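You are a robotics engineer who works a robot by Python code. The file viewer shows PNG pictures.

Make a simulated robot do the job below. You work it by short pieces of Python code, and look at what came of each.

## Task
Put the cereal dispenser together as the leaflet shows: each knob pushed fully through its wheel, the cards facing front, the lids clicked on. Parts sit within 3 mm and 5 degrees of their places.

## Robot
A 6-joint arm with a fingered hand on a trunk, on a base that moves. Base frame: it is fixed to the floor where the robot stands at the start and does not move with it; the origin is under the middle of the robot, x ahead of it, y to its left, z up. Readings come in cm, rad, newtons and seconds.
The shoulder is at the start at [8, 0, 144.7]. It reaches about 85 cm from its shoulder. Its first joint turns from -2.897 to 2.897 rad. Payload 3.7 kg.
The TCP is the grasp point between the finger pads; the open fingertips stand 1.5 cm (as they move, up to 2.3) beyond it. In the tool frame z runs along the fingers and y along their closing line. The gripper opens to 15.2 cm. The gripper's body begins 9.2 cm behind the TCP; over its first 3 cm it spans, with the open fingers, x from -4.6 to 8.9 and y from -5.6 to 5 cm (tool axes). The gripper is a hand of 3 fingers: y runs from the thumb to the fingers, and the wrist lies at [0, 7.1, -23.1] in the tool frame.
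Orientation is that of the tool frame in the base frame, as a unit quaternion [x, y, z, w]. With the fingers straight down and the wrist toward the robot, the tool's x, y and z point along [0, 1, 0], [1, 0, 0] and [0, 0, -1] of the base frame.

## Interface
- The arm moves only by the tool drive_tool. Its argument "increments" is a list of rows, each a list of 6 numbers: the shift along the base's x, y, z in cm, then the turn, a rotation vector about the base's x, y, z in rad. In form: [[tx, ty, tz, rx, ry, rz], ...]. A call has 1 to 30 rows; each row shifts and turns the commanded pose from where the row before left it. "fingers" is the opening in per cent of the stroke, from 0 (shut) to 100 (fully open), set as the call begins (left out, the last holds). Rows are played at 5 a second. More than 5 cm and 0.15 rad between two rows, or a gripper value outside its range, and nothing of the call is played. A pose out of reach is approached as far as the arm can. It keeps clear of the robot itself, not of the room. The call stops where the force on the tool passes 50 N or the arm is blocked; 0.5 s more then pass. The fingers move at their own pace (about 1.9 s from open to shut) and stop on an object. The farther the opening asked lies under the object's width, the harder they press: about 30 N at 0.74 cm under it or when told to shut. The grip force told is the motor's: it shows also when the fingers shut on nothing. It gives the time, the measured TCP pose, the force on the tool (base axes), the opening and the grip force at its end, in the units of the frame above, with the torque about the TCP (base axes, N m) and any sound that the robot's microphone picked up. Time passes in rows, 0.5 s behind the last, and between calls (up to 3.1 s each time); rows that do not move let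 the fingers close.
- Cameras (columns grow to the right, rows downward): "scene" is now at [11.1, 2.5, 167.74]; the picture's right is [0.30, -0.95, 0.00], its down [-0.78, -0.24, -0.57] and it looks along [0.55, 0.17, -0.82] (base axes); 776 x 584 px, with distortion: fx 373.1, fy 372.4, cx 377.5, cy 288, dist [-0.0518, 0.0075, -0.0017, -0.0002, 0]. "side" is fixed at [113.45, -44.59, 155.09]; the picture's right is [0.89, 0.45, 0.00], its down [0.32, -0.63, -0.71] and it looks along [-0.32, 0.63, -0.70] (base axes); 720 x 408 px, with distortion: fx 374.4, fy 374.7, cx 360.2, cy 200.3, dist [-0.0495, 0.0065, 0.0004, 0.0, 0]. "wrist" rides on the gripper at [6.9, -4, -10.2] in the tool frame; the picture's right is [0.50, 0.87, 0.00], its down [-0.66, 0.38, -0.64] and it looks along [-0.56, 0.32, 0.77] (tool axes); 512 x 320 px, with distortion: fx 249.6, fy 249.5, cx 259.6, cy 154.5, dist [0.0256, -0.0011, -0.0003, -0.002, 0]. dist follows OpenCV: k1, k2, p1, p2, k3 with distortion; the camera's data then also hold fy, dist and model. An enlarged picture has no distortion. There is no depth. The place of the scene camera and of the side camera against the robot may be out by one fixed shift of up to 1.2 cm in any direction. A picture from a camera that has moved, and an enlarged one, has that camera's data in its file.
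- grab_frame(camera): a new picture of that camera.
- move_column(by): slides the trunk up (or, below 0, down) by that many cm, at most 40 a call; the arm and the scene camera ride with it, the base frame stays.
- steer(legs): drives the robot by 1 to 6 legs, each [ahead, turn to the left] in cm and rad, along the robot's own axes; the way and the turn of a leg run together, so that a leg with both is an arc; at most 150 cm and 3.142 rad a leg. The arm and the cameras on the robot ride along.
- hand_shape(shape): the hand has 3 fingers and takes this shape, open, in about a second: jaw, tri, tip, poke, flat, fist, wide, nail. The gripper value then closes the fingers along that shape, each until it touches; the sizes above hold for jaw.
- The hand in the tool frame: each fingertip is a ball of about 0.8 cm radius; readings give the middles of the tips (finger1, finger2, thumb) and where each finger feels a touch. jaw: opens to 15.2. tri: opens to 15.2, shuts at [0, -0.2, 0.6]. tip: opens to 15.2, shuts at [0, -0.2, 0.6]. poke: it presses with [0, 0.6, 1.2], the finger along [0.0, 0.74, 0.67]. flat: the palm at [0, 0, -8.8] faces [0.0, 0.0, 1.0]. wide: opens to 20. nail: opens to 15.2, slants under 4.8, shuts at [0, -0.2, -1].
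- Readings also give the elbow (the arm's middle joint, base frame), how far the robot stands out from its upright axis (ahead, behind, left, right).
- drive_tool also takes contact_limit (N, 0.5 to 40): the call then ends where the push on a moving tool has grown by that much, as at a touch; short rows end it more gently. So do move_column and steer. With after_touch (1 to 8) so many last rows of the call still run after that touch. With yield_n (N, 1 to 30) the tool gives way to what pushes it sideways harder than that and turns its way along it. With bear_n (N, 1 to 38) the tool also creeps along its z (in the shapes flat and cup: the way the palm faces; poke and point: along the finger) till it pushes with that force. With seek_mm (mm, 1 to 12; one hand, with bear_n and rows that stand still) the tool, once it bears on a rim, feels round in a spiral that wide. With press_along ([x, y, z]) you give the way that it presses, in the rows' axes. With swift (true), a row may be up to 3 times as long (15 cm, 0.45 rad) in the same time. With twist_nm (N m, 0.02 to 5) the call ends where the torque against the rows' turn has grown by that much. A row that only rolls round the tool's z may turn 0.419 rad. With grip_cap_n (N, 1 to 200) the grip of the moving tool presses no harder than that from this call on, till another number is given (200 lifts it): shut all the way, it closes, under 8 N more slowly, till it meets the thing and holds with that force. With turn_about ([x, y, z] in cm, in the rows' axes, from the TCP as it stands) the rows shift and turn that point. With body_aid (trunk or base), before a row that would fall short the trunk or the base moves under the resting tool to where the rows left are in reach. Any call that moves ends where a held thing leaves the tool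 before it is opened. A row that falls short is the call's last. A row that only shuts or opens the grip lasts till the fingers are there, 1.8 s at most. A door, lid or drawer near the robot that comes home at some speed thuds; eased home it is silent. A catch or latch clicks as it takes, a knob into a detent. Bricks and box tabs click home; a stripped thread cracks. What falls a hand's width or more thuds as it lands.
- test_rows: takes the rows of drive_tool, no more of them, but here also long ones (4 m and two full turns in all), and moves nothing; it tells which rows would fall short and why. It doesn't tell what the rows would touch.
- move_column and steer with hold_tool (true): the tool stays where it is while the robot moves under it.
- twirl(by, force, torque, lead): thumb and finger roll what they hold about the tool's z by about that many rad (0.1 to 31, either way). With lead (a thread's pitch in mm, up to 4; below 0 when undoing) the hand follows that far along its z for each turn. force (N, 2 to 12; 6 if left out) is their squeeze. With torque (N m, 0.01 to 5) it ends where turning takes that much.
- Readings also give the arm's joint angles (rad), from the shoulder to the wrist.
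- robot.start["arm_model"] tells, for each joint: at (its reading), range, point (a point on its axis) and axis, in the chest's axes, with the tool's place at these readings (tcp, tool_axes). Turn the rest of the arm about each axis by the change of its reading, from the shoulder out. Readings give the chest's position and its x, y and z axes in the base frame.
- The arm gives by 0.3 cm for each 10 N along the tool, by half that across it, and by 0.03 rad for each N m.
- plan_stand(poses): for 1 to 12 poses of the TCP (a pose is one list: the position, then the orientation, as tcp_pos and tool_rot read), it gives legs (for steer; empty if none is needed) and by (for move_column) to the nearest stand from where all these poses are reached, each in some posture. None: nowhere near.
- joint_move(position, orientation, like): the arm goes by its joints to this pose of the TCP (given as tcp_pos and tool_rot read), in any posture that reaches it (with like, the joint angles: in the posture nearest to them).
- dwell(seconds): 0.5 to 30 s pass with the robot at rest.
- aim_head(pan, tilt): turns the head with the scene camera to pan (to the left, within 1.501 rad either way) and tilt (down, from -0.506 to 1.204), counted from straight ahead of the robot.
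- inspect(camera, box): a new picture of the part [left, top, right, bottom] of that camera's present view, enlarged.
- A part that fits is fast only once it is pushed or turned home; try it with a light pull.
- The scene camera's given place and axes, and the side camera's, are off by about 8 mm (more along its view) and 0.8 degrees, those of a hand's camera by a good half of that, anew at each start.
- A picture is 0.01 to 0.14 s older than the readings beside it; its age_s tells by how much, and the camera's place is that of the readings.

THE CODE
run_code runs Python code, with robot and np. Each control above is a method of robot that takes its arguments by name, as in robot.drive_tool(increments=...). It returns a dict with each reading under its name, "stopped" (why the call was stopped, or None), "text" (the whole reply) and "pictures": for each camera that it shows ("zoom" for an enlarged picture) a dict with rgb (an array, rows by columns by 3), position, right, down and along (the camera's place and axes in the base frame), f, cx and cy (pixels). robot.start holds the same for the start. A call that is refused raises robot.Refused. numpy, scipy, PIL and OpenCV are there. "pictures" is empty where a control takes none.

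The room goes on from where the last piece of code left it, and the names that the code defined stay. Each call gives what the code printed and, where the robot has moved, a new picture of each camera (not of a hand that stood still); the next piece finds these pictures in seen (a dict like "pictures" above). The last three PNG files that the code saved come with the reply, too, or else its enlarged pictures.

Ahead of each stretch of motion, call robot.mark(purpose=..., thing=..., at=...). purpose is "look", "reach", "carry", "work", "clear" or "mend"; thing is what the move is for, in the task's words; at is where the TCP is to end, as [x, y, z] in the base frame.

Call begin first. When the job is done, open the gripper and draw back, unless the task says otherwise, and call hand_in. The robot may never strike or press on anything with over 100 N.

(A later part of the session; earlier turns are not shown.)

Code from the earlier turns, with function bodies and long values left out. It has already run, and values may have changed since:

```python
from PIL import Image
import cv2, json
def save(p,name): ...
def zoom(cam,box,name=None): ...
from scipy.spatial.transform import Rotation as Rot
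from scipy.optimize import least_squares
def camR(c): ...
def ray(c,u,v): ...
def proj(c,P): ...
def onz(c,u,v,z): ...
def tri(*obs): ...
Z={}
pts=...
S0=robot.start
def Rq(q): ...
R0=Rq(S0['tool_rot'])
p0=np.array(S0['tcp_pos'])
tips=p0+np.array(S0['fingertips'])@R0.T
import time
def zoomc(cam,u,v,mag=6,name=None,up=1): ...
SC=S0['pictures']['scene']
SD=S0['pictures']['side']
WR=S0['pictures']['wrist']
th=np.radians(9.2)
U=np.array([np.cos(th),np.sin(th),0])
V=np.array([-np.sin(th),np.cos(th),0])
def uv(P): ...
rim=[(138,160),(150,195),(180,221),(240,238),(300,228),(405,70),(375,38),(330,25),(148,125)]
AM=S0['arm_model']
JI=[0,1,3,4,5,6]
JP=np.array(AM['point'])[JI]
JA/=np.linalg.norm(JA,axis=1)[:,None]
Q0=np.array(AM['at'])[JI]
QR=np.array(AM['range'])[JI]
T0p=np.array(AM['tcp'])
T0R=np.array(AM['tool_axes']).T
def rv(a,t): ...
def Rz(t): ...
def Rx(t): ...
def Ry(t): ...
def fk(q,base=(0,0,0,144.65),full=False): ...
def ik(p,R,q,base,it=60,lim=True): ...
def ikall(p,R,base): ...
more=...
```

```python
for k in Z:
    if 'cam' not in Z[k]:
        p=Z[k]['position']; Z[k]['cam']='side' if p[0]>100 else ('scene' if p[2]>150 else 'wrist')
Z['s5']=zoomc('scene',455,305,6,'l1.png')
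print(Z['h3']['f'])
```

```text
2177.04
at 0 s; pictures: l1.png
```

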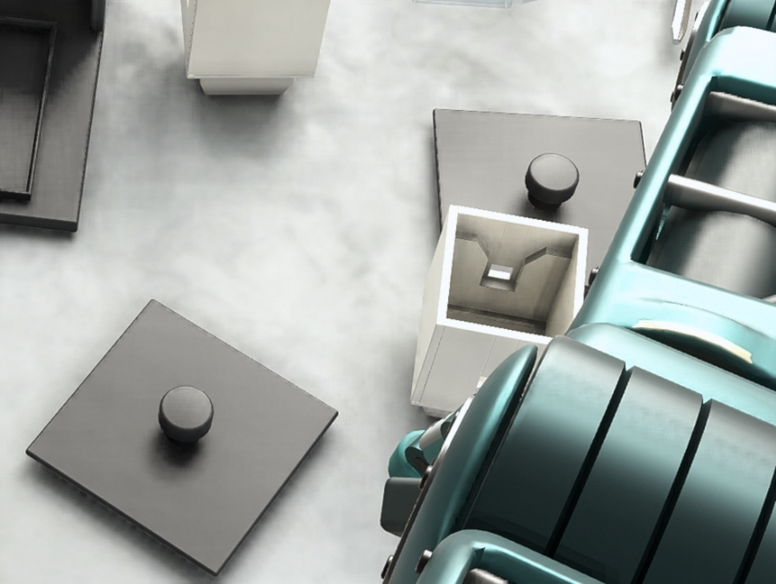

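```python
OBS={}
def add(name,*o): OBS.setdefault(name,[]).extend(o)
for k,o in {**pts,**more}.items():
    if k not in('yelTR',): add(k,*o)
add('c2BL',('s5',450,205),('a',549,84)); add('c2BR',('s5',588,229),('a',489,170)); add('c2FL',('s5',437,322),('a',440,44))
add('c2FR',('w2',497,208),('a',374,133))
add('c3FL',('w2',386,257),('a',328,163)); add('c3FR',('w2',232,399),('a',252,263)); add('c3BR',('w2',403,455),('a',374,305)); add('c3BL',('w2',567,328),('a',442,205))
add('c3FRb',('w2',176,238),('a',282,337)); add('c3BLb',('w2',453,178),('a',462,279))
add('w2a',('w1',301,112),('a',218,91));add('w2b',('w1',581,178),('a',298,100));add('w2c',('w1',268,282),('a',208,136));add('w2d',('w1',544,338),('a',290,146))
KNOWN=[] # (view,u,v,P,sigma cm)
tipc=p0+(np.array(S0['fingertips'])+[0,0,-0.25])@R0.T
KNOWN+=[('h3',600,146,tipc[0],0.25),('h3',321,401,tipc[1],0.25),('h3',222,158,tipc[2],0.3)]
KNOWN+=[('w3',458,58,tipc[0],0.4),('w3',265,233,tipc[1],0.3),('w3',85,57,tipc[2],0.4)]
LEVEL=[['topFL','topBL','topFR','topBR','h3BL','h3BR','h3FR','h3FL'],['baseFR','baseFL'],['c1BL','c1BR','c1FR','c1FL','c2BL','c2BR','c2FL','c2FR','c3FL','c3FR','c3BR','c3BL'],['binC_BL','binC_BR','binB_BL','binB_FL'],['trayBL','trayBR'],['w2a','w2b','w2c','w2d']]
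VERT=[('c3FR','c3FRb'),('c3BL','c3BLb')]
CAL={c:np.zeros(6) for c in('scene','side','wrist')}; SH=np.zeros(3); PN={}; LM={}
def pkey(c): return (c['cam'],)+tuple(np.round(c['position'],2))+tuple(np.round(c['along'],3))
def corr(c,cal=None,sh=None,pn=None):
    cal=CAL if cal is None else cal; sh=SH if sh is None else sh; pn=PN if pn is None else pn
    e=cal[c['cam']]; R=camR(c); 
    u_,s_,vt_=np.linalg.svd(R); R=u_@vt_
    pos=np.array(c['position'])+R.T@e[:3]+(sh if c['cam']!='wrist' else 0)
    R2=Rot.from_rotvec(e[3:]).as_matrix()@R
    n=pn.get(pkey(c))
    if n is not None: pos=pos+n[:3]; R2=R2@Rot.from_rotvec(n[3:]).as_matrix().T
    d={k:v for k,v in c.items()}; d.update(position=pos,right=R2[0],down=R2[1],along=R2[2]); return d
def BA(verbose=True,pnsig=(0.07,0.0015)):
    global CAL,SH,PN,LM
    names=[n for n in OBS if len(OBS[n])>1 or any(n in g for g in LEVEL)]
    views=sorted({o[0] for n in names for o in OBS[n]}|{k[0] for k in KNOWN})
    pks=sorted({pkey(Z[v]) for v in views if Z[v]['cam']!='side'})
    for n in names:
        if n not in LM:
            if len({pkey(Z[o[0]]) for o in OBS[n]})>1: LM[n]=tri(*[(corr(Z[a]),u,v) for a,u,v in OBS[n]])[0]
    for n in names:
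        if n not in LM:
            g=[g for g in LEVEL if n in g][0]; a,u,v=OBS[n][0]; LM[n]=onz(corr(Z[a]),u,v,np.mean([LM[m][2] for m in g if m in LM]))
    x0=np.r_[CAL['scene'],CAL['side'],CAL['wrist'],SH,np.ravel([PN.get(k,np.zeros(6)) for k in pks]),np.ravel([LM[n] for n in names])]
    ix={n:i for i,n in enumerate(names)}
    byv={v:[(ix[n],o[1],o[2]) for n in names for o in OBS[n] if o[0]==v] for v in views}
    def un(x):
        cal={'scene':x[:6],'side':x[6:12],'wrist':x[12:18]}; pn={k:x[21+6*i:27+6*i] for i,k in enumerate(pks)}
        return cal,x[18:21],pn,x[21+6*len(pks):].reshape(-1,3)
    def f(x,rep=False):
        cal,sh,pn,L=un(x); r=[]; cs={v:corr(Z[v],cal,sh,pn) for v in views}
        for v in views:
            if byv[v]:
                a=np.array(byv[v]); e=proj(cs[v],L[a[:,0].astype(int)])-a[:,1:]; r.append(e.ravel()/1.5)
                if rep:
                    for (i,_,_),ee in zip(byv[v],e):
                        if np.hypot(*ee)>3.5: print('  big',v,names[i],ee)
        for v,u,w,P,s in KNOWN:
            c=cs[v]; d=(P-c['position'])@c['along']; e=(proj(c,P)[0]-[u,w])*d/c['f']; r.append(e/s)
            if rep: print('  known',v,e)
        for g in LEVEL:
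            z=np.array([L[ix[n],2] for n in g if n in ix]); r.append((z-z.mean())/0.02)
        for a,b in VERT: r.append((L[ix[a],:2]-L[ix[b],:2])/0.03)
        for fn in EXTRA: r.append(np.atleast_1d(fn(lambda n:L[ix[n]])))
        for c,s in(('scene',1),('side',1),('wrist',.55)):
            r.append(cal[c]/(s*np.array([.5,.5,.8,.009,.009,.009])))
        r.append(sh/0.5)
        for k in pks: r.append(pn[k]/np.array([pnsig[0]]*3+[pnsig[1]]*3))
        return np.concatenate(r)
    s=least_squares(f,x0,loss='soft_l1',f_scale=2.0,x_scale='jac',max_nfev=25)
    cal,SH,pn,L=un(s.x); CAL=cal; PN.update(pn); LM.update({n:L[i] for n,i in ix.items()})
    if verbose:
        f(s.x,True); print('rms',np.sqrt(np.mean(s.fun**2)))
        for c in CAL: print(c,CAL[c][:3],np.degrees(CAL[c][3:]))
        print('shift',SH)
EXTRA=[]
BA()
for n in LM: print(n,uv(LM[n]))
```

```text
big a c2BL [-2.57 -5.13]
  big a c2BR [-5.34  1.09]
  big a c2FL [-3.14 -3.22]
  big a c3FL [-2.09  3.29]
  big a c3FR [-0.11  4.32]
  big a c3BR [-0.93  6.52]
  big a c3BL [-3.31  1.38]
  big a w2a [17.85 -8.03]
  big a w2b [15.22 -8.12]
  big a w2c [ 16.84 -15.25]
  big a w2d [ 17.93 -16.71]
  big b c1BL [-1.42 -8.37]
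  big b c1BR [-1.52 -3.66]
  big b c1FR [-0.43 -4.96]
  big b c1FL [-0.66 -9.09]
  big b binB_FL [1.15 3.45]
  big d1 baseFR [1.72 3.75]
  big s2 topBR [-0.99  3.78]
  big s2 c1BL [ 3.46 -5.4 ]
  big s2 c1BR [  2.87 -11.78]
  big s2 c1FR [ 3.58 -1.41]
  big s2 c1FL [ 3.33 -1.65]
  big s3 binB_BL [-2.26  8.15]
  big s3 binB_FL [-2.73  8.23]
  big s5 c2BL [ 1.63 -5.03]
  big s5 c2BR [-1.57 -3.31]
  big s5 c2FL [ 0.99 -3.91]
  big w2 c3FR [-2.07 -5.79]
  known h3 [-0.06 -0.15]
  known h3 [-0.04 -0.02]
  known h3 [0.23 0.02]
  known w3 [ 0.07 -0.02]
  known w3 [-0.21  0.2 ]
  known w3 [-0.08 -0.29]
rms 2.4483191503095045
scene [-0.09 -0.51  0.48] [-0.23  0.08  0.31]
side [-0.04  0.15  1.49] [-0.    0.02 -0.15]
wrist [-0.32  0.05  0.81] [0.12 0.2  1.18]
shift [ 0.17  0.07 -0.07]
topFL [82.56 42.09 85.71]
topBL [94.93 42.07 85.71]
topFR [82.67  2.62 85.73]
topBR [95.04  2.67 85.73]
baseFR [76.34  2.54 74.09]
baseFL [76.19 41.95 74.08]
c1BL [91.3  -1.43 83.69]
c1BR [92.74 -8.01 83.69]
c1FR [86.17 -8.89 83.7 ]
c1FL [85.2  -2.25 83.7 ]
h3BL [89.83 12.69 85.72]
h3BR [89.84  7.48 85.72]
h3FR [84.72  7.42 85.73]
h3FL [84.72 12.65 85.72]
trayBL [102.47  81.19  74.39]
trayBR [102.4   48.13  74.39]
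purpTL [107.87  59.7   77.54]
binC_BL [85.91 61.46 88.84]
binC_BR [86.56 51.23 88.84]
binB_BL [102.29 -11.11  88.86]
binB_FL [ 92.   -11.71  88.86]
c2BL [ 73.75 -14.76  83.69]
c2BR [ 73.2  -20.94  83.71]
c2FL [ 67.13 -14.23  83.7 ]
c2FR [ 66.92 -20.75  83.71]
c3FL [ 65.59 -23.08  83.71]
c3FR [ 65.17 -29.21  83.73]
c3BR [ 71.78 -29.53  83.72]
c3BL [ 72.02 -23.46  83.7 ]
c3FRb [ 65.15 -29.21  77.07]
c3BLb [ 72.01 -23.49  76.96]
w2a [ 54.48 -16.35  77.64]
w2b [ 58.97 -15.57  77.64]
w2c [ 55.33 -18.81  77.64]
w2d [ 60.01 -17.92  77.64]
at 0 s; pictures: none, as the robot has not moved
```

```python
for n,o in {'w2a':[('w1',301,112),('a',238,74)],'w2b':[('w1',581,178),('a',317,84)],'w2c':[('w1',268,282),('a',218,91)],'w2d':[('w1',544,338),('a',298,100)]}.items(): OBS[n]=o
LM={};PN={};CAL={c:np.zeros(6) for c in('scene','side','wrist')}; SH=np.zeros(3)
BA()
for n in LM: print(n,uv(LM[n]))
```

```text
big a c3BR [-1.61  3.22]
  big a c3FRb [ 3.5 -0.2]
  big a w2a [ -3.65 -12.  ]
  big a w2b [ -8.17 -11.97]
  big a w2c [4.62 6.08]
  big a w2d [4.23 6.81]
  big s2 c1BR [-1.49 -5.98]
  known h3 [-0.16 -0.  ]
  known h3 [ 0.08 -0.1 ]
  known h3 [0.37 0.1 ]
  known w3 [-0.58  0.09]
  known w3 [-0.23  0.18]
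  known w3 [0.06 0.16]
rms 1.1880618804410845
scene [ 0.38 -0.37  0.38] [-0.9   0.42 -0.17]
side [-0.04 -0.13  0.02] [-0.04 -0.35  0.07]
wrist [-0.3   0.02  0.43] [-0.18  0.07 -0.02]
shift [ 0.41 -0.16  0.17]
topFL [83.58 41.92 86.83]
topBL [96.05 41.92 86.83]
topFR [83.4   2.34 86.83]
topBR [95.9   2.35 86.83]
baseFR [77.12  2.37 75.17]
baseFL [77.25 41.87 75.17]
c1BL [92.29 -1.58 83.91]
c1BR [93.6  -8.13 83.91]
c1FR [87.06 -9.02 83.92]
c1FL [86.17 -2.42 83.91]
h3BL [90.68 12.4  86.83]
h3BR [90.68  7.19 86.83]
h3FR [85.5   7.15 86.83]
h3FL [85.52 12.38 86.83]
trayBL [103.83  81.18  75.87]
trayBR [103.55  47.88  75.87]
purpTL [109.13  59.54  78.99]
binC_BL [87.07 61.4  90.01]
binC_BR [87.64 51.08 90.01]
binB_BL [103.23 -11.55  90.01]
binB_FL [ 92.85 -12.11  90.01]
c2BL [ 74.47 -14.98  83.91]
c2BR [ 73.93 -21.14  83.92]
c2FL [ 67.82 -14.4   83.91]
c2FR [ 67.34 -20.68  83.91]
c3FL [ 65.93 -23.03  83.91]
c3FR [ 65.48 -29.3   83.92]
c3BR [ 72.14 -29.68  83.92]
c3BL [ 72.54 -23.52  83.9 ]
c3FRb [ 65.48 -29.29  76.92]
c3BLb [ 72.55 -23.53  77.04]
w2a [ 54.53 -15.71  78.71]
w2b [ 58.95 -15.04  78.7 ]
w2c [ 55.27 -18.1   78.73]
w2d [ 59.87 -17.32  78.73]
at 0 s; pictures: none, as the robot has not moved
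```

```python
for n in ['w2a','w2b','w2c','w2d']: OBS.pop(n); LM.pop(n)
LEVEL=LEVEL[:-1]; BA(False)
Z['e1']=zoomc('side',350,92,3,'l1.png',up=1.3)
Z['e2']=zoomc('scene',192,285,4,'l2.png')
Z['e3']=zoomc('side',120,100,2,'l3.png',up=1.3)
```

```text
at 0 s; pictures: l1.png, l2.png, l3.png
```

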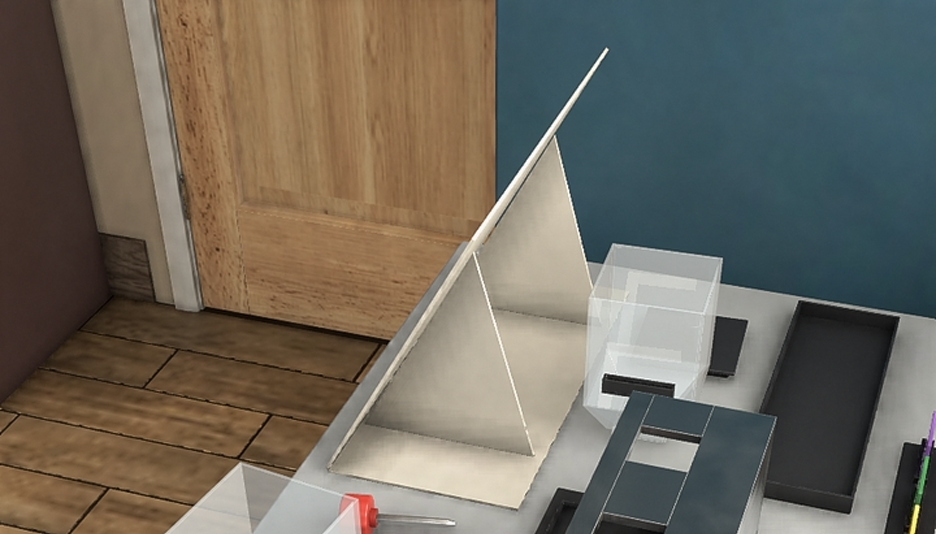

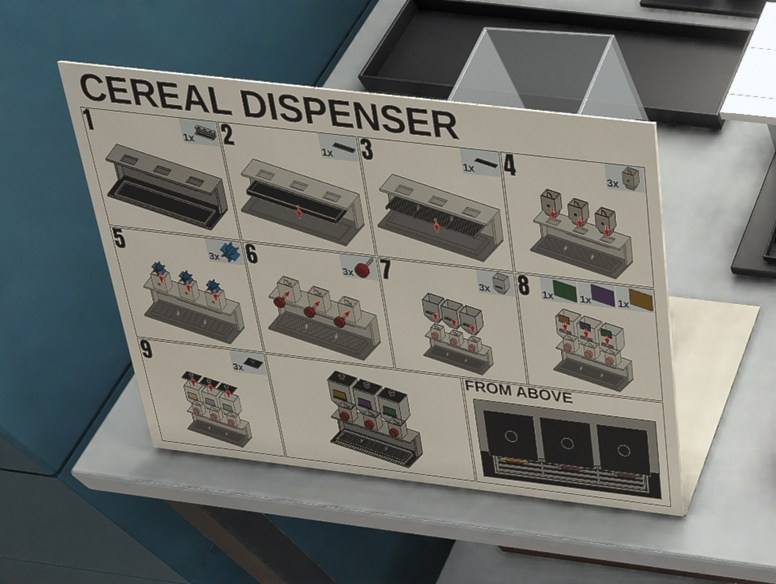

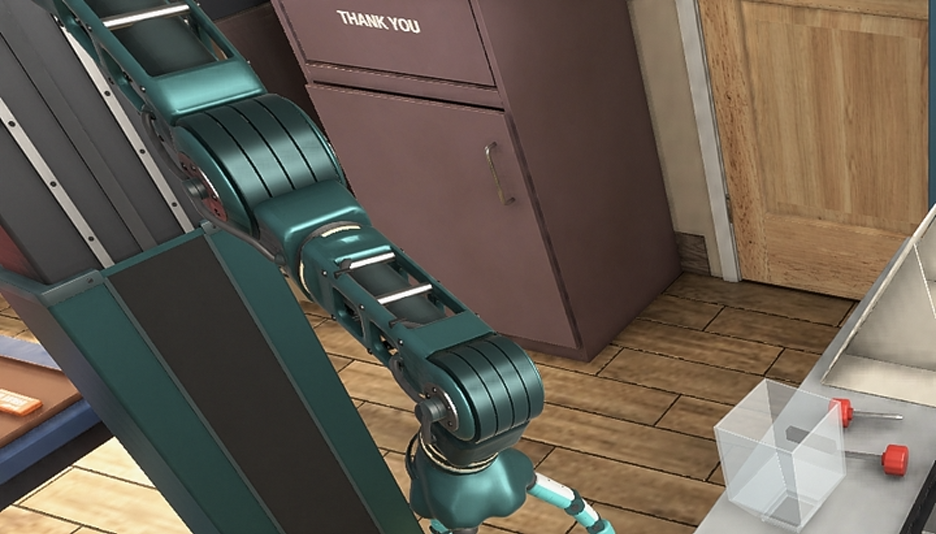

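```python
def T(*o):
    P,r=tri(*[(corr(Z[a]),u,v) for a,u,v in o]); return uv(P),r
def OZ(a,u,v,z): return uv(onz(corr(Z[a]),u,v,z))
print('leaf TL',T(('e2',58,61),('e1',607,48)))
print('leaf TR',T(('e2',656,122),('e1',470,245)))
print('leaf BR',T(('e2',684,516),('e1',330,469)))
print('leaf base BR',T(('e2',759,306),('e1',519,508)))
print('leaf BL',OZ('e2',155,447,74.4))
print('tray FL',T(('e2',359,77),('d2',391,118)), OZ('e2',359,77,75.87), OZ('d2',391,118,75.87),'FR',OZ('s4',509,437,75.87))
for n,(u,v) in {'FR':(404,346),'BR':(563,383),'BL':(633,53),'FL':(503,26),'fin1a':(494,227),'fin1b':(540,237),'fin2a':(528,106),'fin2b':(571,115)}.items():
    print('grate',n,OZ('d1',u,v,75.0 if 'fin' not in n else 76.8))
for n,(u,v) in {'a':(218,40),'b':(397,96),'c':(283,218),'d':(95,156)}.items(): print('binA',n,OZ('d4',u,v,90))
for n,(u,v) in {'a':(111,33),'b':(275,54),'c':(249,138),'d':(76,111)}.items(): print('binC',n,OZ('d2',u,v,90))
print('K1 head',OZ('d4',400,118,76.4),'tip',OZ('d4',546,132,76.4),'K2 head',OZ('d4',531,235,76.4))
e=np.array(S0['elbow']); _,_,P,A=fk(Q0,full=True); print(proj(corr(Z['e3']),P), Z['e3']['f'], (P-SD['position'])@SD['along'])
Z['s6']=zoomc('scene',335,312,6,'l1.png')
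```

```text
leaf TL (array([ 70.49,  80.51, 100.29]), [0.04, 0.04])
leaf TR (array([ 70.38,  38.75, 100.06]), [0.27, 0.27])
leaf BR (array([55.64, 39.08, 74.25]), [0.12, 0.12])
leaf base BR (array([74.56, 38.92, 74.32]), [0.02, 0.02])
leaf BL [55.59 80.45 74.4 ]
tray FL (array([93.23, 81.29, 75.93]), [0.07, 0.07]) [93.21 81.26 75.87] [93.24 81.54 75.87] FR [93.22 47.62 75.87]
grate FR [97.96  2.63 75.  ]
grate BR [107.99   2.81  75.  ]
grate BL [108.28  35.56  75.  ]
grate FL [98.34 35.65 75.  ]
grate fin1a [101.6   12.82  76.8 ]
grate fin1b [104.65  12.86  76.8 ]
grate fin2a [101.77  25.23  76.8 ]
grate fin2b [104.84  25.24  76.8 ]
binA a [58.47 18.08 90.  ]
binA b [68.76 16.56 90.  ]
binA c [67.21  6.39 90.  ]
binA d [56.92  7.8  90.  ]
binC a [76.89 60.91 90.  ]
binC b [87.22 61.48 90.  ]
binC c [87.8  51.08 90.  ]
binC d [77.33 50.91 90.  ]
K1 head [62.16 31.06 76.4 ] tip [70.69 32.45 76.4 ] K2 head [72.89 23.57 76.4 ]
[[-152.26 -374.64]
 [ -45.05 -193.24]
 [ 259.12  161.85]
 [ 337.91  255.67]
 [ 482.66  383.54]
 [ 463.74  423.74]] 919.1 [62.81 69.71 70.95 71.54 66.9  72.12]
at 0 s; pictures: l1.png
```

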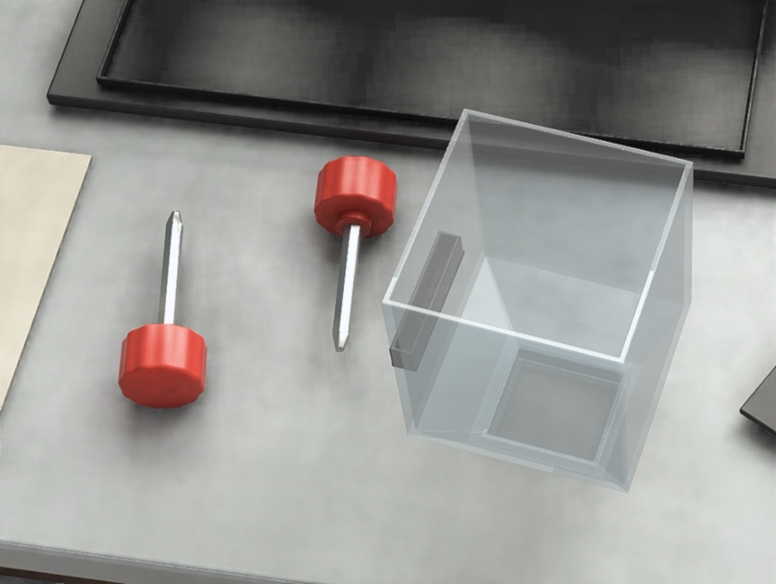

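```python
# all planning in the table frame (u,v,z)
RT=Rz(th)
def toB(p): return RT@np.asarray(p,float)
TZ=74.3
def box(c,h,R=None): return (np.array(c,float),np.array(h,float),np.eye(3) if R is None else R)
def bb(u0,u1,v0,v1,z0,z1): return box([(u0+u1)/2,(v0+v1)/2,(z0+z1)/2],[(u1-u0)/2,(v1-v0)/2,(z1-z0)/2])
W={}
W['table']=bb(51,112,-36,85,71,TZ)
W['leaf']=box([63,59.7,87.25],[0.25,21,15],Ry(np.radians(30)))
W['leafback']=bb(64,73,43,77,74,88)
W['shelf']=bb(83.5,96,2.3,41.9,86,86.85); W['back']=bb(90.3,96,2.3,41.9,74,86); W['plate']=bb(77.2,96,2.3,41.9,74,75.2)
W['binA']=box([62.85,12.2,82.15],[5.25,5.25,7.85],Rz(-0.145)); W['binB']=box([98.3,-17,82.15],[5.25,5.25,7.85],Rz(0.055)); W['binC']=box([82.3,56.1,82.15],[5.25,5.25,7.85],Rz(0.055))
W['C1']=box([89.8,-5.3,79.1],[3.3,3.3,4.8],Rz(0.14)); W['C2']=box([70.9,-17.8,79.1],[3.3,3.3,4.8],Rz(-.08)); W['C3']=box([69,-26.4,79.1],[3.3,3.3,4.8],Rz(-.07))
W['K1']=bb(60.5,64,29,33.2,74,78.5); W['K2']=bb(71,74.5,21.5,25.7,74,78.5)
W['sill']=bb(114.5,135,-72,78,83,87); W['vend']=bb(35,130,87,170,0,190)
W['cards']=bb(108,110,38,60,74,79)
def sd(B,P):
    c,h,R=B; d=np.abs((P-c)@R)-h
    return np.linalg.norm(np.maximum(d,0),axis=1)+np.minimum(d.max(axis=1),0)
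FD=np.array([[np.cos(np.radians(30)),.5,0],[-np.cos(np.radians(30)),.5,0],[0,-1,0]])
def handpts(r=1.5,tip=True):
    P=[];rad=[]
    for d in FD:
        a=d*3.9+[0,0,-9]; b=d*r+[0,0,0.5]
        for t in np.linspace(0,1 if tip else .7,7): P.append(a+(b-a)*t); rad.append(1.2)
        P.append(d*3.2+[0,0,-11]); rad.append(2.3)
    P+=[[0,0,-13.5],[0,2.5,-17],[6.9,-4,-10.8]]; rad+=[4.3,4.0,2.2]
    return np.array(P),np.array(rad)
def armpts(q,base,r=1.5,tip=False):
    p,R,P,A=fk(q,base,True); H,hr=handpts(r,tip)
    pts=[p+H@R.T];rad=[hr]
    for a,b,r0,r1,n in((P[1],P[2],6,6.2,7),(P[2],P[4],6.2,4.4,7)):
        t=np.linspace(0,1,n); pts.append(a+(b-a)*t[:,None]); rad.append(r0+(r1-r0)*np.minimum(1,t*2.5))
    pts.append([P[4]+A[4]*1.5,P[4]-A[4]*1.5]); rad.append([4.0,4.0])
    return np.vstack(pts),np.concatenate(rad)
def clear(q,base,r=1.5,skip=(),tip=False):
    P,rad=armpts(q,base,r,tip); best=(99,'')
    for n,B in W.items():
        if n in skip: continue
        d=(sd(B,P)-rad).min()
        if d<best[0]: best=(round(float(d),2),n)
    return best
def toolR(yaw,tilt=0,lean=0):
    # yaw: azimuth of tool y in the table frame; tilt>0: fingers point to +u; lean>0: fingers point to +v
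    y=np.array([np.cos(yaw),np.sin(yaw),0]); z=np.array([0,0,-1.]); R=np.c_[np.cross(y,z),y,z]
    return Rx(lean)@Ry(-tilt)@R
def margin(q): return float(np.min(np.minimum(q-QR[:,0],QR[:,1]-q)))
D=np.radians
t0=time.time(); res=[]
for bv in (25,35,45,55):
  for cz in (108,116,124):
    for yaw in (0,np.pi):
      for tilt in (0,10,20):
        for lean in (0,15,30):
          g=np.array([93.3,63,76.2]); hd=np.arctan2(g[1]-bv,g[0]-26.5); base=(26.5,bv,hd,cz); R=toolR(yaw,D(tilt),D(lean))
          w=g+R@[0,7.07,-23.06]; sh=np.array([26.5+8*np.cos(hd),bv+8*np.sin(hd),cz])
          if np.linalg.norm(w-sh)>60.6: continue
          for q in ikall(g,R,base): res.append((clear(q,base),bv,cz,round(yaw),tilt,lean,q))
res.sort(key=lambda a:-a[0][0]); print(time.time()-t0)
for r in res[:25]: print(r)
```

```text
30.88879680633545
((-1.85, 'leaf'), 45, 124, 3, 0, 0, array([-0.03,  0.89,  0.59, -0.26, -0.82, -2.73]))
((-2.19, 'leaf'), 35, 124, 3, 10, 0, array([-0.08,  0.95,  0.4 , -0.64, -0.63, -2.29]))
((-2.2, 'leaf'), 35, 124, 3, 10, 0, array([-0.08,  0.95,  0.4 ,  2.51,  0.63,  0.86]))
((-3.0, 'leaf'), 55, 124, 3, 20, 0, array([-0.04,  0.47,  1.25, -0.22, -0.69, -2.89]))
((-3.03, 'leaf'), 35, 124, 3, 20, 0, array([-0.11,  0.74,  0.75, -0.77, -0.65, -2.22]))
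((-3.03, 'leaf'), 35, 124, 3, 20, 0, array([-0.11,  0.74,  0.75,  2.37,  0.65,  0.92]))
((-3.04, 'leaf'), 35, 116, 3, 0, 0, array([-0.05,  1.09,  0.46, -0.35, -0.93, -2.58]))
((-3.05, 'leaf'), 35, 116, 3, 0, 0, array([-0.05,  1.09,  0.46,  2.79,  0.93,  0.57]))
((-3.11, 'leaf'), 45, 124, 3, 20, 0, array([-0.08,  0.55,  1.1 , -0.48, -0.69, -2.59]))
((-3.11, 'leaf'), 45, 124, 3, 20, 0, array([-0.08,  0.55,  1.1 ,  2.67,  0.69,  0.56]))
((-3.17, 'leaf'), 55, 116, 0, 20, 0, array([-0.  ,  1.08,  0.51,  0.04, -1.94,  0.13]))
((-3.2, 'leaf'), 45, 124, 3, 20, 15, array([ 0.02,  0.5 ,  1.17, -0.14, -0.61, -2.68]))
((-3.21, 'binC'), 35, 108, 0, 20, 30, array([ 0.18,  1.34,  0.1 ,  0.57, -1.7 ,  0.13]))
((-3.24, 'leaf'), 55, 124, 3, 0, 0, array([-0.02,  0.76,  0.86, -0.11, -0.93, -2.97]))
((-3.25, 'leaf'), 45, 124, 3, 0, 15, array([ 0.07,  0.8 ,  0.74,  0.1 , -0.81, -2.9 ]))
((-3.26, 'leaf'), 35, 124, 3, 20, 15, array([-0.02,  0.63,  0.93, -0.46, -0.56, -2.32]))
((-3.26, 'leaf'), 35, 124, 3, 20, 15, array([-0.02,  0.63,  0.93,  2.69,  0.56,  0.83]))
((-3.33, 'leaf'), 25, 116, 3, 10, 15, array([-0.01,  0.98,  0.6 , -0.36, -0.75, -2.33]))
((-3.33, 'leaf'), 25, 116, 3, 10, 15, array([-0.01,  0.98,  0.6 ,  2.78,  0.75,  0.81]))
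((-3.38, 'leaf'), 35, 116, 3, 10, 0, array([-0.08,  0.86,  0.9 , -0.43, -0.99, -2.57]))
((-3.4, 'leaf'), 25, 108, 3, 10, 0, array([-0.09,  1.22,  0.42, -0.57, -0.95, -2.36]))
((-3.41, 'leaf'), 25, 108, 3, 10, 0, array([-0.09,  1.22,  0.42,  2.57,  0.95,  0.78]))
((-3.48, 'leaf'), 25, 108, 3, 20, 0, array([-0.13,  0.99,  0.83, -0.67, -1.  , -2.38]))
((-3.57, 'leaf'), 45, 116, 3, 0, 30, array([ 0.18,  0.75,  1.05,  0.39, -1.05, -2.92]))
((-3.69, 'leaf'), 55, 124, 3, 10, 30, array([ 0.2 ,  0.59,  1.02, -2.56,  0.77, -0.07]))
at 0 s; pictures: none, as the robot has not moved
```

```python
def armpts(q,base,r=1.5,tip=False):
    p,R,P,A=fk(q,base,True); H,hr=handpts(r,tip)
    pts=[p+H@R.T];rad=[hr]
    t=np.linspace(0,1,7); pts.append(P[1]+(P[2]-P[1])*t[:,None]); rad.append(np.full(7,5.8))
    pts.append([P[2]+A[2]*1.8,P[2]-A[2]*1.8]); rad.append([5.5,5.5])
    t=np.linspace(0.15,1,12); pts.append(P[2]+(P[4]-P[2])*t[:,None]); rad.append(np.full(12,4.2))
    pts.append([P[4]+A[4]*1.5,P[4]-A[4]*1.5]); rad.append([4.0,4.0])
    return np.vstack(pts),np.concatenate(rad)
res=[]
for bv in (20,28,36,44,52):
  for gv in (60,64):
   for tilt in (0,10,20):
    for lean in (0,10):
     for ext in (59.8,60.3):
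          g=np.array([93.3,gv,76.0]); R=toolR(np.pi,D(tilt),D(lean)); w=g+R@[0,7.07,-23.06]
          hd=np.arctan2(w[1]-bv,w[0]-26.5); h=np.hypot(w[1]-bv,w[0]-26.5)-8
          if h>ext: continue
          base=(26.5,bv,hd,w[2]+np.sqrt(ext**2-h*h))
          q,ok=ik(g,R,[0,.9,.5,-.4,-.7,-2.5],base)
          if ok: res.append((clear(q,base,skip=('binC',)),clear(q,base,skip=('leaf','table')),bv,gv,tilt,lean,ext,round(base[3],1),q))
res.sort(key=lambda a:-min(a[0][0],a[1][0]))
for r in res[:30]: print(r)
```

```text
((0.8, 'leaf'), (0.57, 'binC'), 52, 60, 0, 0, 60.3, np.float64(129.1), array([ 0.  ,  0.84,  0.47, -0.15, -0.63, -2.92]))
((0.48, 'leaf'), (1.21, 'binC'), 52, 64, 0, 0, 60.3, np.float64(128.0), array([ 0.  ,  0.87,  0.47, -0.21, -0.66, -2.82]))
((0.47, 'leaf'), (0.45, 'binC'), 52, 64, 0, 10, 60.3, np.float64(128.8), array([ 0.  ,  0.85,  0.47,  0.08, -0.6 , -3.  ]))
((0.14, 'leaf'), (0.28, 'binC'), 44, 60, 0, 10, 60.3, np.float64(127.6), array([ 0.  ,  0.87,  0.47,  0.01, -0.62, -2.88]))
((0.01, 'leaf'), (0.57, 'binC'), 44, 60, 0, 0, 60.3, np.float64(126.2), array([ 0.  ,  0.9 ,  0.47, -0.26, -0.7 , -2.74]))
((-0.34, 'leaf'), (0.45, 'binC'), 44, 64, 0, 10, 60.3, np.float64(125.9), array([ 0.  ,  0.9 ,  0.47, -0.06, -0.65, -2.78]))
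((-0.48, 'leaf'), (0.57, 'binC'), 52, 60, 0, 0, 59.8, np.float64(128.1), array([ 0.  ,  0.81,  0.58, -0.13, -0.7 , -2.94]))
((-0.63, 'leaf'), (1.21, 'binC'), 44, 64, 0, 0, 60.3, np.float64(123.8), array([ 0.  ,  0.94,  0.47, -0.3 , -0.76, -2.67]))
((-0.83, 'leaf'), (1.21, 'binC'), 52, 64, 0, 0, 59.8, np.float64(126.9), array([ 0.  ,  0.83,  0.58, -0.19, -0.74, -2.85]))
((-0.83, 'leaf'), (0.45, 'binC'), 52, 64, 0, 10, 59.8, np.float64(127.8), array([ 0.  ,  0.81,  0.58,  0.07, -0.68, -2.99]))
((-0.97, 'leaf'), (0.28, 'binC'), 36, 60, 0, 10, 60.3, np.float64(123.5), array([ 0.  ,  0.94,  0.47, -0.12, -0.7 , -2.69]))
((-0.99, 'leaf'), (-0.63, 'binC'), 52, 64, 10, 0, 60.3, np.float64(132.5), array([ 0.  ,  0.75,  0.47, -0.44, -0.39, -2.6 ]))
((-1.18, 'leaf'), (0.28, 'binC'), 44, 60, 0, 10, 59.8, np.float64(126.6), array([ 0.  ,  0.83,  0.58,  0.01, -0.7 , -2.88]))
((-1.33, 'leaf'), (0.57, 'binC'), 44, 60, 0, 0, 59.8, np.float64(125.1), array([ 0.  ,  0.87,  0.58, -0.24, -0.78, -2.77]))
((-1.48, 'leaf'), (0.57, 'binC'), 36, 60, 0, 0, 60.3, np.float64(120.5), array([ 0.  ,  1.  ,  0.47, -0.33, -0.84, -2.62]))
((-1.59, 'leaf'), (-0.63, 'binC'), 44, 64, 10, 0, 60.3, np.float64(129.2), array([ 0.  ,  0.81,  0.47, -0.56, -0.51, -2.41]))
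((-1.25, 'leaf'), (-1.63, 'binC'), 44, 60, 10, 0, 60.3, np.float64(131.1), array([ 0.  ,  0.78,  0.47, -0.51, -0.44, -2.49]))
((-0.81, 'leaf'), (-1.63, 'binC'), 52, 60, 10, 0, 60.3, np.float64(133.4), array([ 0.  ,  0.73,  0.47, -0.33, -0.35, -2.74]))
((-1.67, 'leaf'), (0.45, 'binC'), 44, 64, 0, 10, 59.8, np.float64(124.7), array([ 0.  ,  0.87,  0.58, -0.06, -0.74, -2.79]))
((-1.74, 'leaf'), (-1.63, 'binC'), 52, 60, 10, 0, 59.8, np.float64(132.6), array([ 0.  ,  0.69,  0.58, -0.27, -0.42, -2.8 ]))
((-1.8, 'leaf'), (0.45, 'binC'), 36, 64, 0, 10, 60.3, np.float64(120.1), array([ 0.  ,  1.  ,  0.47, -0.17, -0.77, -2.62]))
((-1.55, 'leaf'), (-1.85, 'binC'), 44, 64, 10, 10, 60.3, np.float64(130.6), array([ 0.  ,  0.78,  0.47, -0.29, -0.38, -2.56]))
((-1.11, 'leaf'), (-1.85, 'binC'), 52, 64, 10, 10, 60.3, np.float64(133.1), array([ 0.  ,  0.73,  0.47, -0.01, -0.31, -2.91]))
((-1.9, 'leaf'), (-1.9, 'binC'), 36, 60, 10, 10, 60.3, np.float64(128.7), array([ 0.  ,  0.82,  0.47, -0.38, -0.44, -2.44]))
((-1.29, 'leaf'), (-1.9, 'binC'), 44, 60, 10, 10, 60.3, np.float64(132.1), array([ 0.  ,  0.75,  0.47, -0.17, -0.34, -2.71]))
((-1.93, 'leaf'), (-0.63, 'binC'), 52, 64, 10, 0, 59.8, np.float64(131.6), array([ 0.  ,  0.71,  0.58, -0.37, -0.46, -2.67]))
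((-2.0, 'leaf'), (1.21, 'binC'), 44, 64, 0, 0, 59.8, np.float64(122.6), array([ 0.  ,  0.91,  0.58, -0.28, -0.84, -2.7 ]))
((-2.04, 'leaf'), (-1.63, 'binC'), 36, 60, 10, 0, 60.3, np.float64(126.7), array([ 0.  ,  0.86,  0.47, -0.58, -0.58, -2.37]))
((-2.05, 'leaf'), (-1.85, 'binC'), 52, 64, 10, 10, 59.8, np.float64(132.2), array([ 0.  ,  0.69,  0.58, -0.  , -0.39, -2.91]))
((-2.19, 'leaf'), (-1.63, 'binC'), 44, 60, 10, 0, 59.8, np.float64(130.2), array([ 0.  ,  0.74,  0.58, -0.44, -0.51, -2.57]))
at 0 s; pictures: none, as the robot has not moved
```

```python
def armpts(q,base,r=1.5,tip=False):
    p,R,P,A=fk(q,base,True); H,hr=handpts(r,tip)
    pts=[p+H@R.T];rad=[hr]
    t=np.linspace(0,1,7); pts.append(P[1]+(P[2]-P[1])*t[:,None]); rad.append(np.full(7,5.8))
    pts.append([P[2]+A[2]*1.8,P[2]-A[2]*1.8]); rad.append([5.5,5.5])
    t=np.linspace(0,22,12); pts.append(P[4]-A[3]*t[:,None]); rad.append(np.full(12,4.0))
    pts.append([P[4]+A[4]*1.5,P[4]-A[4]*1.5]); rad.append([4.0,4.0])
    return np.vstack(pts),np.concatenate(rad)
def drawpts(c,P,rad=None,img=None,col=(255,0,0),frame='uv'):
    img=np.ascontiguousarray(c['rgb']).copy() if img is None else img
    cc=corr(c); PB=np.atleast_2d(P)@RT.T if frame=='uv' else np.atleast_2d(P); px=proj(cc,PB)
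    for i,(u,v) in enumerate(px):
        d=(PB[i]-cc['position'])@cc['along']
        if d<=1 or abs(u)>5000 or abs(v)>5000: continue
        cv2.circle(img,(int(round(u)),int(round(v))),2 if rad is None else int(rad[i]*cc['f']/d),col,1,cv2.LINE_AA)
    return img
P,rad=armpts(Q0,(0,0,0,144.65),8.4,True)
Z['e4']=zoomc('side',140,125,1.6,up=1.6)
Image.fromarray(drawpts(Z['e4'],P,rad,frame='B')).save('l1.png')
res=[]
for bv in (10,18,26,36,46,54):
  for gv in (50,53,56,60,64):
   for tilt in (0,8):
    for lean in (0,12):
     for ext,j3 in ((60.4,.5),(60.62,.4),(60.5,0.04)):
          g=np.array([93.3,gv,76.0]); R=toolR(np.pi,D(tilt),D(lean)); w=g+R@[0,7.07,-23.06]
          hd=np.arctan2(w[1]-bv,w[0]-26.5); h=np.hypot(w[1]-bv,w[0]-26.5)-8
          if h>ext: continue
          base=(26.5,bv,hd,w[2]+np.sqrt(ext**2-h*h))
          q,ok=ik(g,R,[0,.9,j3,-.4,-.7,-2.5],base,100)
          if ok: res.append((clear(q,base,skip=('binC','table')),clear(q,base,skip=('leaf','table')),bv,gv,tilt,lean,ext,round(base[3],1),q))
res.sort(key=lambda a:-min(a[0][0],a[1][0]+1))
for r in res[:40]: print(r)
```

```text
((2.32, 'leaf'), (1.21, 'binC'), 54, 64, 0, 0, 60.5, np.float64(129.0), array([ 0.  ,  1.02,  0.07, -0.27, -0.41, -2.77]))
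((2.0, 'leaf'), (0.57, 'binC'), 46, 60, 0, 0, 60.5, np.float64(127.6), array([ 0.  ,  1.05,  0.07, -0.34, -0.46, -2.66]))
((2.49, 'leaf'), (0.57, 'binC'), 54, 60, 0, 0, 60.5, np.float64(129.9), array([ 0.  ,  1.  ,  0.07, -0.17, -0.38, -2.91]))
((1.49, 'leaf'), (1.21, 'binC'), 46, 64, 0, 0, 60.5, np.float64(125.6), array([ 0.  ,  1.09,  0.07, -0.39, -0.51, -2.57]))
((2.32, 'leaf'), (0.41, 'binC'), 46, 56, 0, 0, 60.5, np.float64(129.0), array([ 0.  ,  1.02,  0.07, -0.27, -0.41, -2.77]))
((1.61, 'leaf'), (0.36, 'binC'), 46, 64, 0, 12, 60.5, np.float64(127.4), array([ 0.  ,  1.04,  0.07,  0.04, -0.39, -2.88]))
((1.63, 'leaf'), (0.29, 'binC'), 36, 53, 0, 0, 60.5, np.float64(126.1), array([ 0.  ,  1.08,  0.07, -0.38, -0.5 , -2.59]))
((2.19, 'shelf'), (0.29, 'binC'), 46, 53, 0, 0, 60.5, np.float64(129.7), array([ 0.  ,  1.01,  0.07, -0.2 , -0.39, -2.87]))
((1.16, 'leaf'), (0.41, 'binC'), 36, 56, 0, 0, 60.5, np.float64(124.3), array([ 0.  ,  1.11,  0.07, -0.41, -0.54, -2.54]))
((1.39, 'leaf'), (0.02, 'binC'), 36, 56, 0, 12, 60.5, np.float64(126.5), array([ 0.  ,  1.06,  0.07, -0.01, -0.41, -2.81]))
((0.84, 'leaf'), (0.18, 'binC'), 36, 60, 0, 12, 60.5, np.float64(124.3), array([ 0.  ,  1.1 ,  0.07, -0.1 , -0.45, -2.68]))
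((0.91, 'leaf'), (-0.36, 'binC'), 54, 64, 8, 0, 60.5, np.float64(132.7), array([ 0.  ,  0.93,  0.07, -0.67, -0.21, -2.37]))
((0.4, 'leaf'), (-0.36, 'binC'), 46, 64, 8, 0, 60.5, np.float64(129.8), array([ 0.  ,  0.98,  0.07, -0.77, -0.33, -2.19]))
((0.36, 'leaf'), (0.57, 'binC'), 36, 60, 0, 0, 60.5, np.float64(121.0), array([ 0.  ,  1.17,  0.07, -0.42, -0.62, -2.49]))
((0.27, 'back'), (0.27, 'back'), 26, 53, 0, 12, 60.5, np.float64(122.1), array([ 0.  ,  1.14,  0.07, -0.16, -0.49, -2.6 ]))
((0.27, 'back'), (0.27, 'back'), 36, 53, 0, 12, 60.5, np.float64(127.8), array([ 0.  ,  1.04,  0.07,  0.07, -0.38, -2.92]))
((0.23, 'leaf'), (0.57, 'binC'), 54, 60, 0, 0, 60.62, np.float64(130.2), array([ 0.  ,  0.88,  0.34, -0.13, -0.53, -2.96]))
((0.18, 'leaf'), (0.29, 'binC'), 46, 53, 0, 0, 60.62, np.float64(130.0), array([ 0.  ,  0.89,  0.34, -0.15, -0.54, -2.93]))
((0.08, 'leaf'), (0.36, 'binC'), 36, 64, 0, 12, 60.5, np.float64(121.3), array([ 0.  ,  1.16,  0.07, -0.17, -0.51, -2.58]))
((-0.03, 'leaf'), (0.41, 'binC'), 46, 56, 0, 0, 60.62, np.float64(129.3), array([ 0.  ,  0.9 ,  0.34, -0.2 , -0.56, -2.84]))
((-0.03, 'leaf'), (1.21, 'binC'), 54, 64, 0, 0, 60.62, np.float64(129.3), array([ 0.  ,  0.9 ,  0.34, -0.2 , -0.56, -2.84]))
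((-0.19, 'back'), (-1.28, 'binC'), 36, 53, 8, 12, 60.5, np.float64(131.5), array([ 0.  ,  0.94,  0.07, -0.15, -0.16, -2.69]))
((-0.26, 'leaf'), (-1.28, 'binC'), 36, 60, 8, 0, 60.5, np.float64(126.2), array([ 0.  ,  1.05,  0.07, -0.76, -0.44, -2.16]))
((0.7, 'leaf'), (-1.28, 'binC'), 46, 60, 8, 0, 60.5, np.float64(131.5), array([ 0.  ,  0.95,  0.07, -0.74, -0.27, -2.25]))
((1.06, 'leaf'), (-1.28, 'binC'), 54, 60, 8, 0, 60.5, np.float64(133.5), array([ 0.  ,  0.91,  0.07, -0.5 , -0.16, -2.58]))
((-0.36, 'leaf'), (0.02, 'binC'), 26, 56, 0, 12, 60.5, np.float64(119.3), array([ 0.  ,  1.19,  0.07, -0.2 , -0.55, -2.54]))
((0.22, 'leaf'), (-1.36, 'binC'), 36, 56, 8, 0, 60.5, np.float64(128.7), array([ 0.  ,  1.  ,  0.07, -0.77, -0.36, -2.17]))
((0.91, 'leaf'), (-1.36, 'binC'), 46, 56, 8, 0, 60.5, np.float64(132.7), array([ 0.  ,  0.93,  0.07, -0.67, -0.21, -2.37]))
((1.12, 'leaf'), (-1.36, 'binC'), 54, 56, 8, 0, 60.5, np.float64(133.8), array([ 0.  ,  0.9 ,  0.07, -0.19, -0.14, -2.93]))
((-0.39, 'leaf'), (0.57, 'binC'), 46, 60, 0, 0, 60.62, np.float64(127.8), array([ 0.  ,  0.93,  0.34, -0.26, -0.6 , -2.75]))
((0.49, 'leaf'), (-1.41, 'binC'), 36, 53, 8, 0, 60.5, np.float64(130.3), array([ 0.  ,  0.98,  0.07, -0.77, -0.31, -2.2 ]))
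((1.03, 'leaf'), (-1.41, 'binC'), 46, 53, 8, 0, 60.5, np.float64(133.3), array([ 0.  ,  0.91,  0.07, -0.55, -0.17, -2.51]))
((-0.43, 'shelf'), (-0.43, 'shelf'), 26, 50, 0, 0, 60.5, np.float64(121.0), array([ 0.  ,  1.17,  0.07, -0.42, -0.62, -2.49]))
((-0.43, 'leaf'), (0.29, 'binC'), 26, 53, 0, 0, 60.5, np.float64(117.7), array([ 0.  ,  1.23,  0.07, -0.43, -0.69, -2.47]))
((-0.43, 'shelf'), (-0.43, 'shelf'), 36, 50, 0, 0, 60.62, np.float64(127.8), array([ 0.  ,  0.93,  0.34, -0.26, -0.6 , -2.75]))
((-0.43, 'shelf'), (-0.43, 'shelf'), 36, 50, 0, 0, 60.5, np.float64(127.6), array([ 0.  ,  1.05,  0.07, -0.34, -0.46, -2.66]))
((-0.43, 'shelf'), (-0.43, 'shelf'), 46, 50, 0, 0, 60.5, np.float64(130.2), array([ 0.  ,  1.  ,  0.07, -0.12, -0.37, -2.98]))
((-0.44, 'leaf'), (0.19, 'binC'), 46, 60, 0, 12, 60.62, np.float64(129.0), array([ 0.  ,  0.9 ,  0.34,  0.12, -0.52, -2.99]))
((-0.46, 'leaf'), (-1.28, 'binC'), 26, 53, 8, 12, 60.5, np.float64(126.8), array([ 0.  ,  1.03,  0.07, -0.53, -0.29, -2.23]))
((0.33, 'leaf'), (-1.59, 'binC'), 46, 64, 8, 12, 60.5, np.float64(131.2), array([ 0.  ,  0.95,  0.07, -0.22, -0.16, -2.61]))
at 0 s; pictures: l1.png
```

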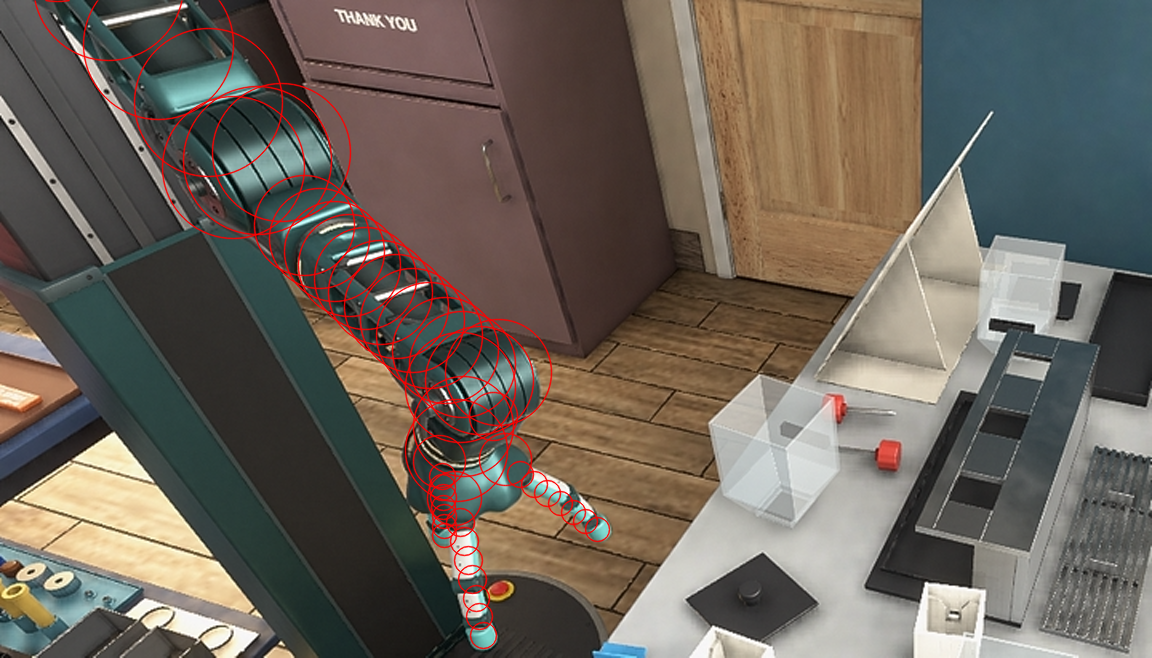

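```python
Z['g1']=zoomc('side',170,285,3,'l1.png',up=1.4)
Z['g2']=zoomc('scene',230,375,4,'l2.png')
Z['g3']=zoomc('side',275,365,5,'l3.png',up=1.2)
SC['cam']='scene';SD['cam']='side';WR['cam']='wrist';Z['SC']=SC;Z['SD']=SD;Z['WR']=WR
print('vend corner',OZ('SC',195,397,0),'blue table',OZ('SD',112,245,75),OZ('SD',0,340,75),OZ('SD',0,215,75),'maroon',OZ('SD',222,134,0),OZ('SD',257,100,0),'chair',OZ('SC',657,424,0),OZ('SC',706,535,0))
```

```text
vend corner [57.99 94.03  0.  ] blue table [ 20.92 -22.48  75.  ] [ 16.29 -53.21  75.  ] [-21.44 -24.35  75.  ] maroon [-57.38 122.24   0.  ] [-56.8 173.    0. ] chair [  73.86 -116.31    0.  ] [  31.43 -124.47    0.  ]
at 0 s; pictures: l1.png, l2.png, l3.png
```

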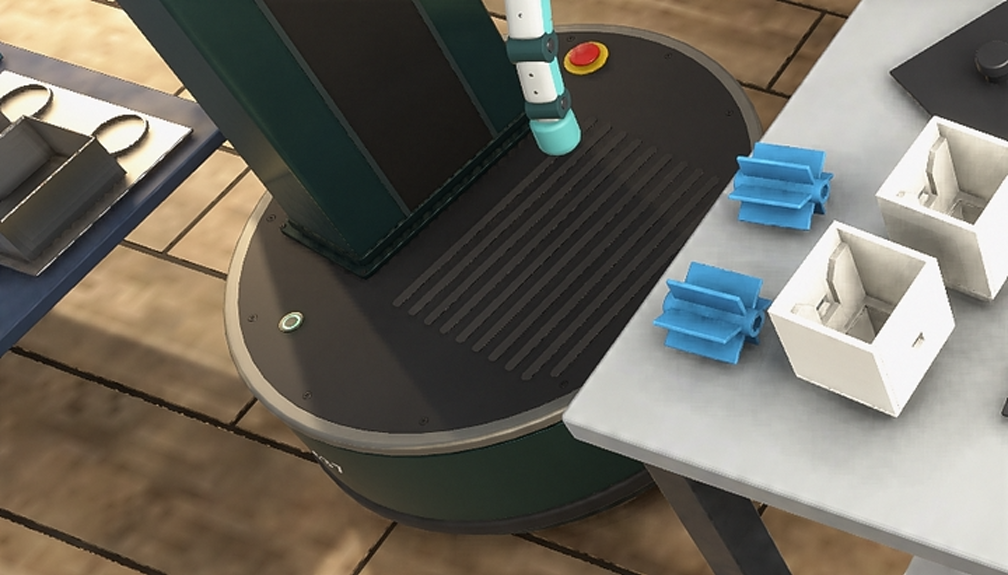

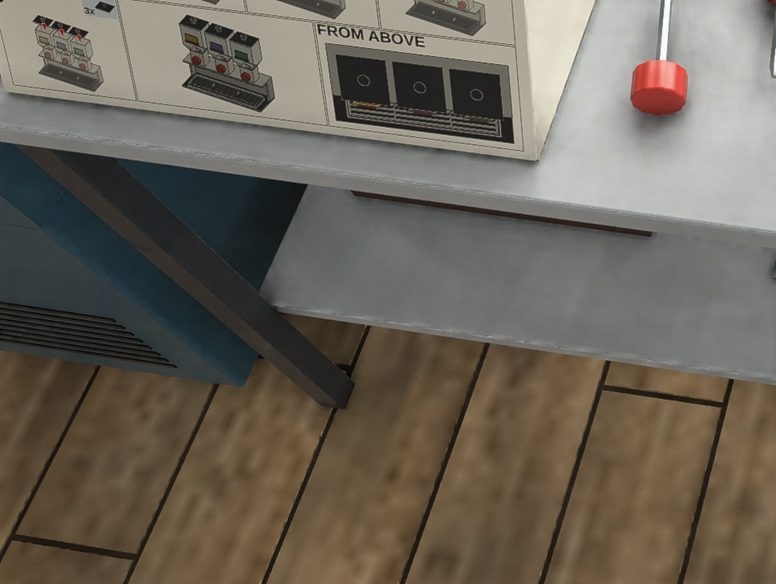

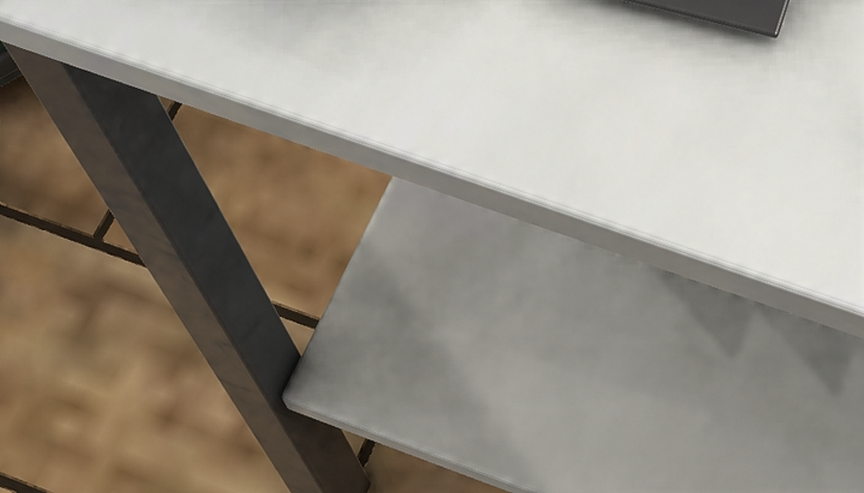

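```python
rim=[(270,189),(240,238),(223,300),(232,355),(270,408),(330,440),(400,453),(470,451),(560,425),(762,135),(745,92),(700,52),(640,29),(580,24)]
c=corr(Z['g1'])
for z in (20,23,25,27,30):
    P=np.array([onz(c,u,v,z) for u,v in rim])
    r=least_squares(lambda x:(np.hypot((P[:,0]-x[0])/x[2],(P[:,1]-x[1])/x[3])-1)*27,[0,0,27,30]); print(z,r.x,np.abs(r.fun).max())
print(np.array([onz(c,u,v,25) for u,v in rim]))
for z in (15,18,20,22,25): print(z,OZ('g2',272,305,z),OZ('g2',770,375,z),OZ('g3',284,400,z),OZ('g3',391,179,z))
print('legs',OZ('g2',345,409,0),OZ('g2',355,385,0),OZ('g3',370,485,0))
for z in (30,40,45,50): print(z,OZ('SD',112,245,z),OZ('SD',0,340,z))
print('table front',OZ('g2',0,125,TZ),OZ('g2',776,232,TZ),OZ('g1',565,415,TZ),OZ('g1',860,0,TZ))
```

```text
20 [-3.26  1.54 27.91 27.22] 0.5601867957303922
23 [-0.67  0.51 27.29 26.62] 0.5601868687222987
25 [ 1.06 -0.17 26.88 26.21] 0.5601868468248089
27 [ 2.78 -0.85 26.47 25.81] 0.5601868358307642
30 [ 5.38 -1.88 25.85 25.21] 0.5601868595067464
[[-23.86  -9.29  25.  ]
 [-21.2  -14.8   25.  ]
 [-16.19 -20.42  25.  ]
 [ -9.96 -24.05  25.  ]
 [ -1.85 -26.11  25.  ]
 [  5.87 -25.76  25.  ]
 [ 12.66 -23.73  25.  ]
 [ 18.21 -20.69  25.  ]
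 [ 23.62 -15.08  25.  ]
 [ 17.5   19.87  25.  ]
 [ 11.73  23.73  25.  ]
 [  3.1   25.97  25.  ]
 [ -5.59  25.51  25.  ]
 [-12.38  22.92  25.  ]]
15 [61.54 87.29 15.  ] [61.48 30.33 15.  ] [ 54.57 -30.64  15.  ] [ 54.4  -16.55  15.  ]
18 [60.57 85.58 18.  ] [60.52 29.74 18.  ] [ 55.65 -31.32  18.  ] [ 55.49 -17.53  18.  ]
20 [59.93 84.44 20.  ] [59.87 29.34 20.  ] [ 56.37 -31.77  20.  ] [ 56.21 -18.19  20.  ]
22 [59.28 83.3  22.  ] [59.23 28.95 22.  ] [ 57.09 -32.23  22.  ] [ 56.93 -18.84  22.  ]
25 [58.32 81.59 25.  ] [58.27 28.35 25.  ] [ 58.17 -32.9   25.  ] [ 58.01 -19.82  25.  ]
legs [55.43 81.9   0.  ] [58.31 81.85  0.  ] [ 57.18 -30.17   0.  ]
30 [-26.18  -0.17  30.  ] [-33.4  -48.09  30.  ]
40 [-15.71  -5.13  40.  ] [-22.36 -49.23  40.  ]
45 [-10.48  -7.61  45.  ] [-16.84 -49.8   45.  ]
50 [ -5.25 -10.08  50.  ] [-11.32 -50.36  50.  ]
table front [52.9  79.48 74.3 ] [52.45 20.46 74.3 ] [ 52.61 -34.56  74.3 ] [52.56  0.1  74.3 ]
at 0 s; pictures: none, as the robot has not moved
```

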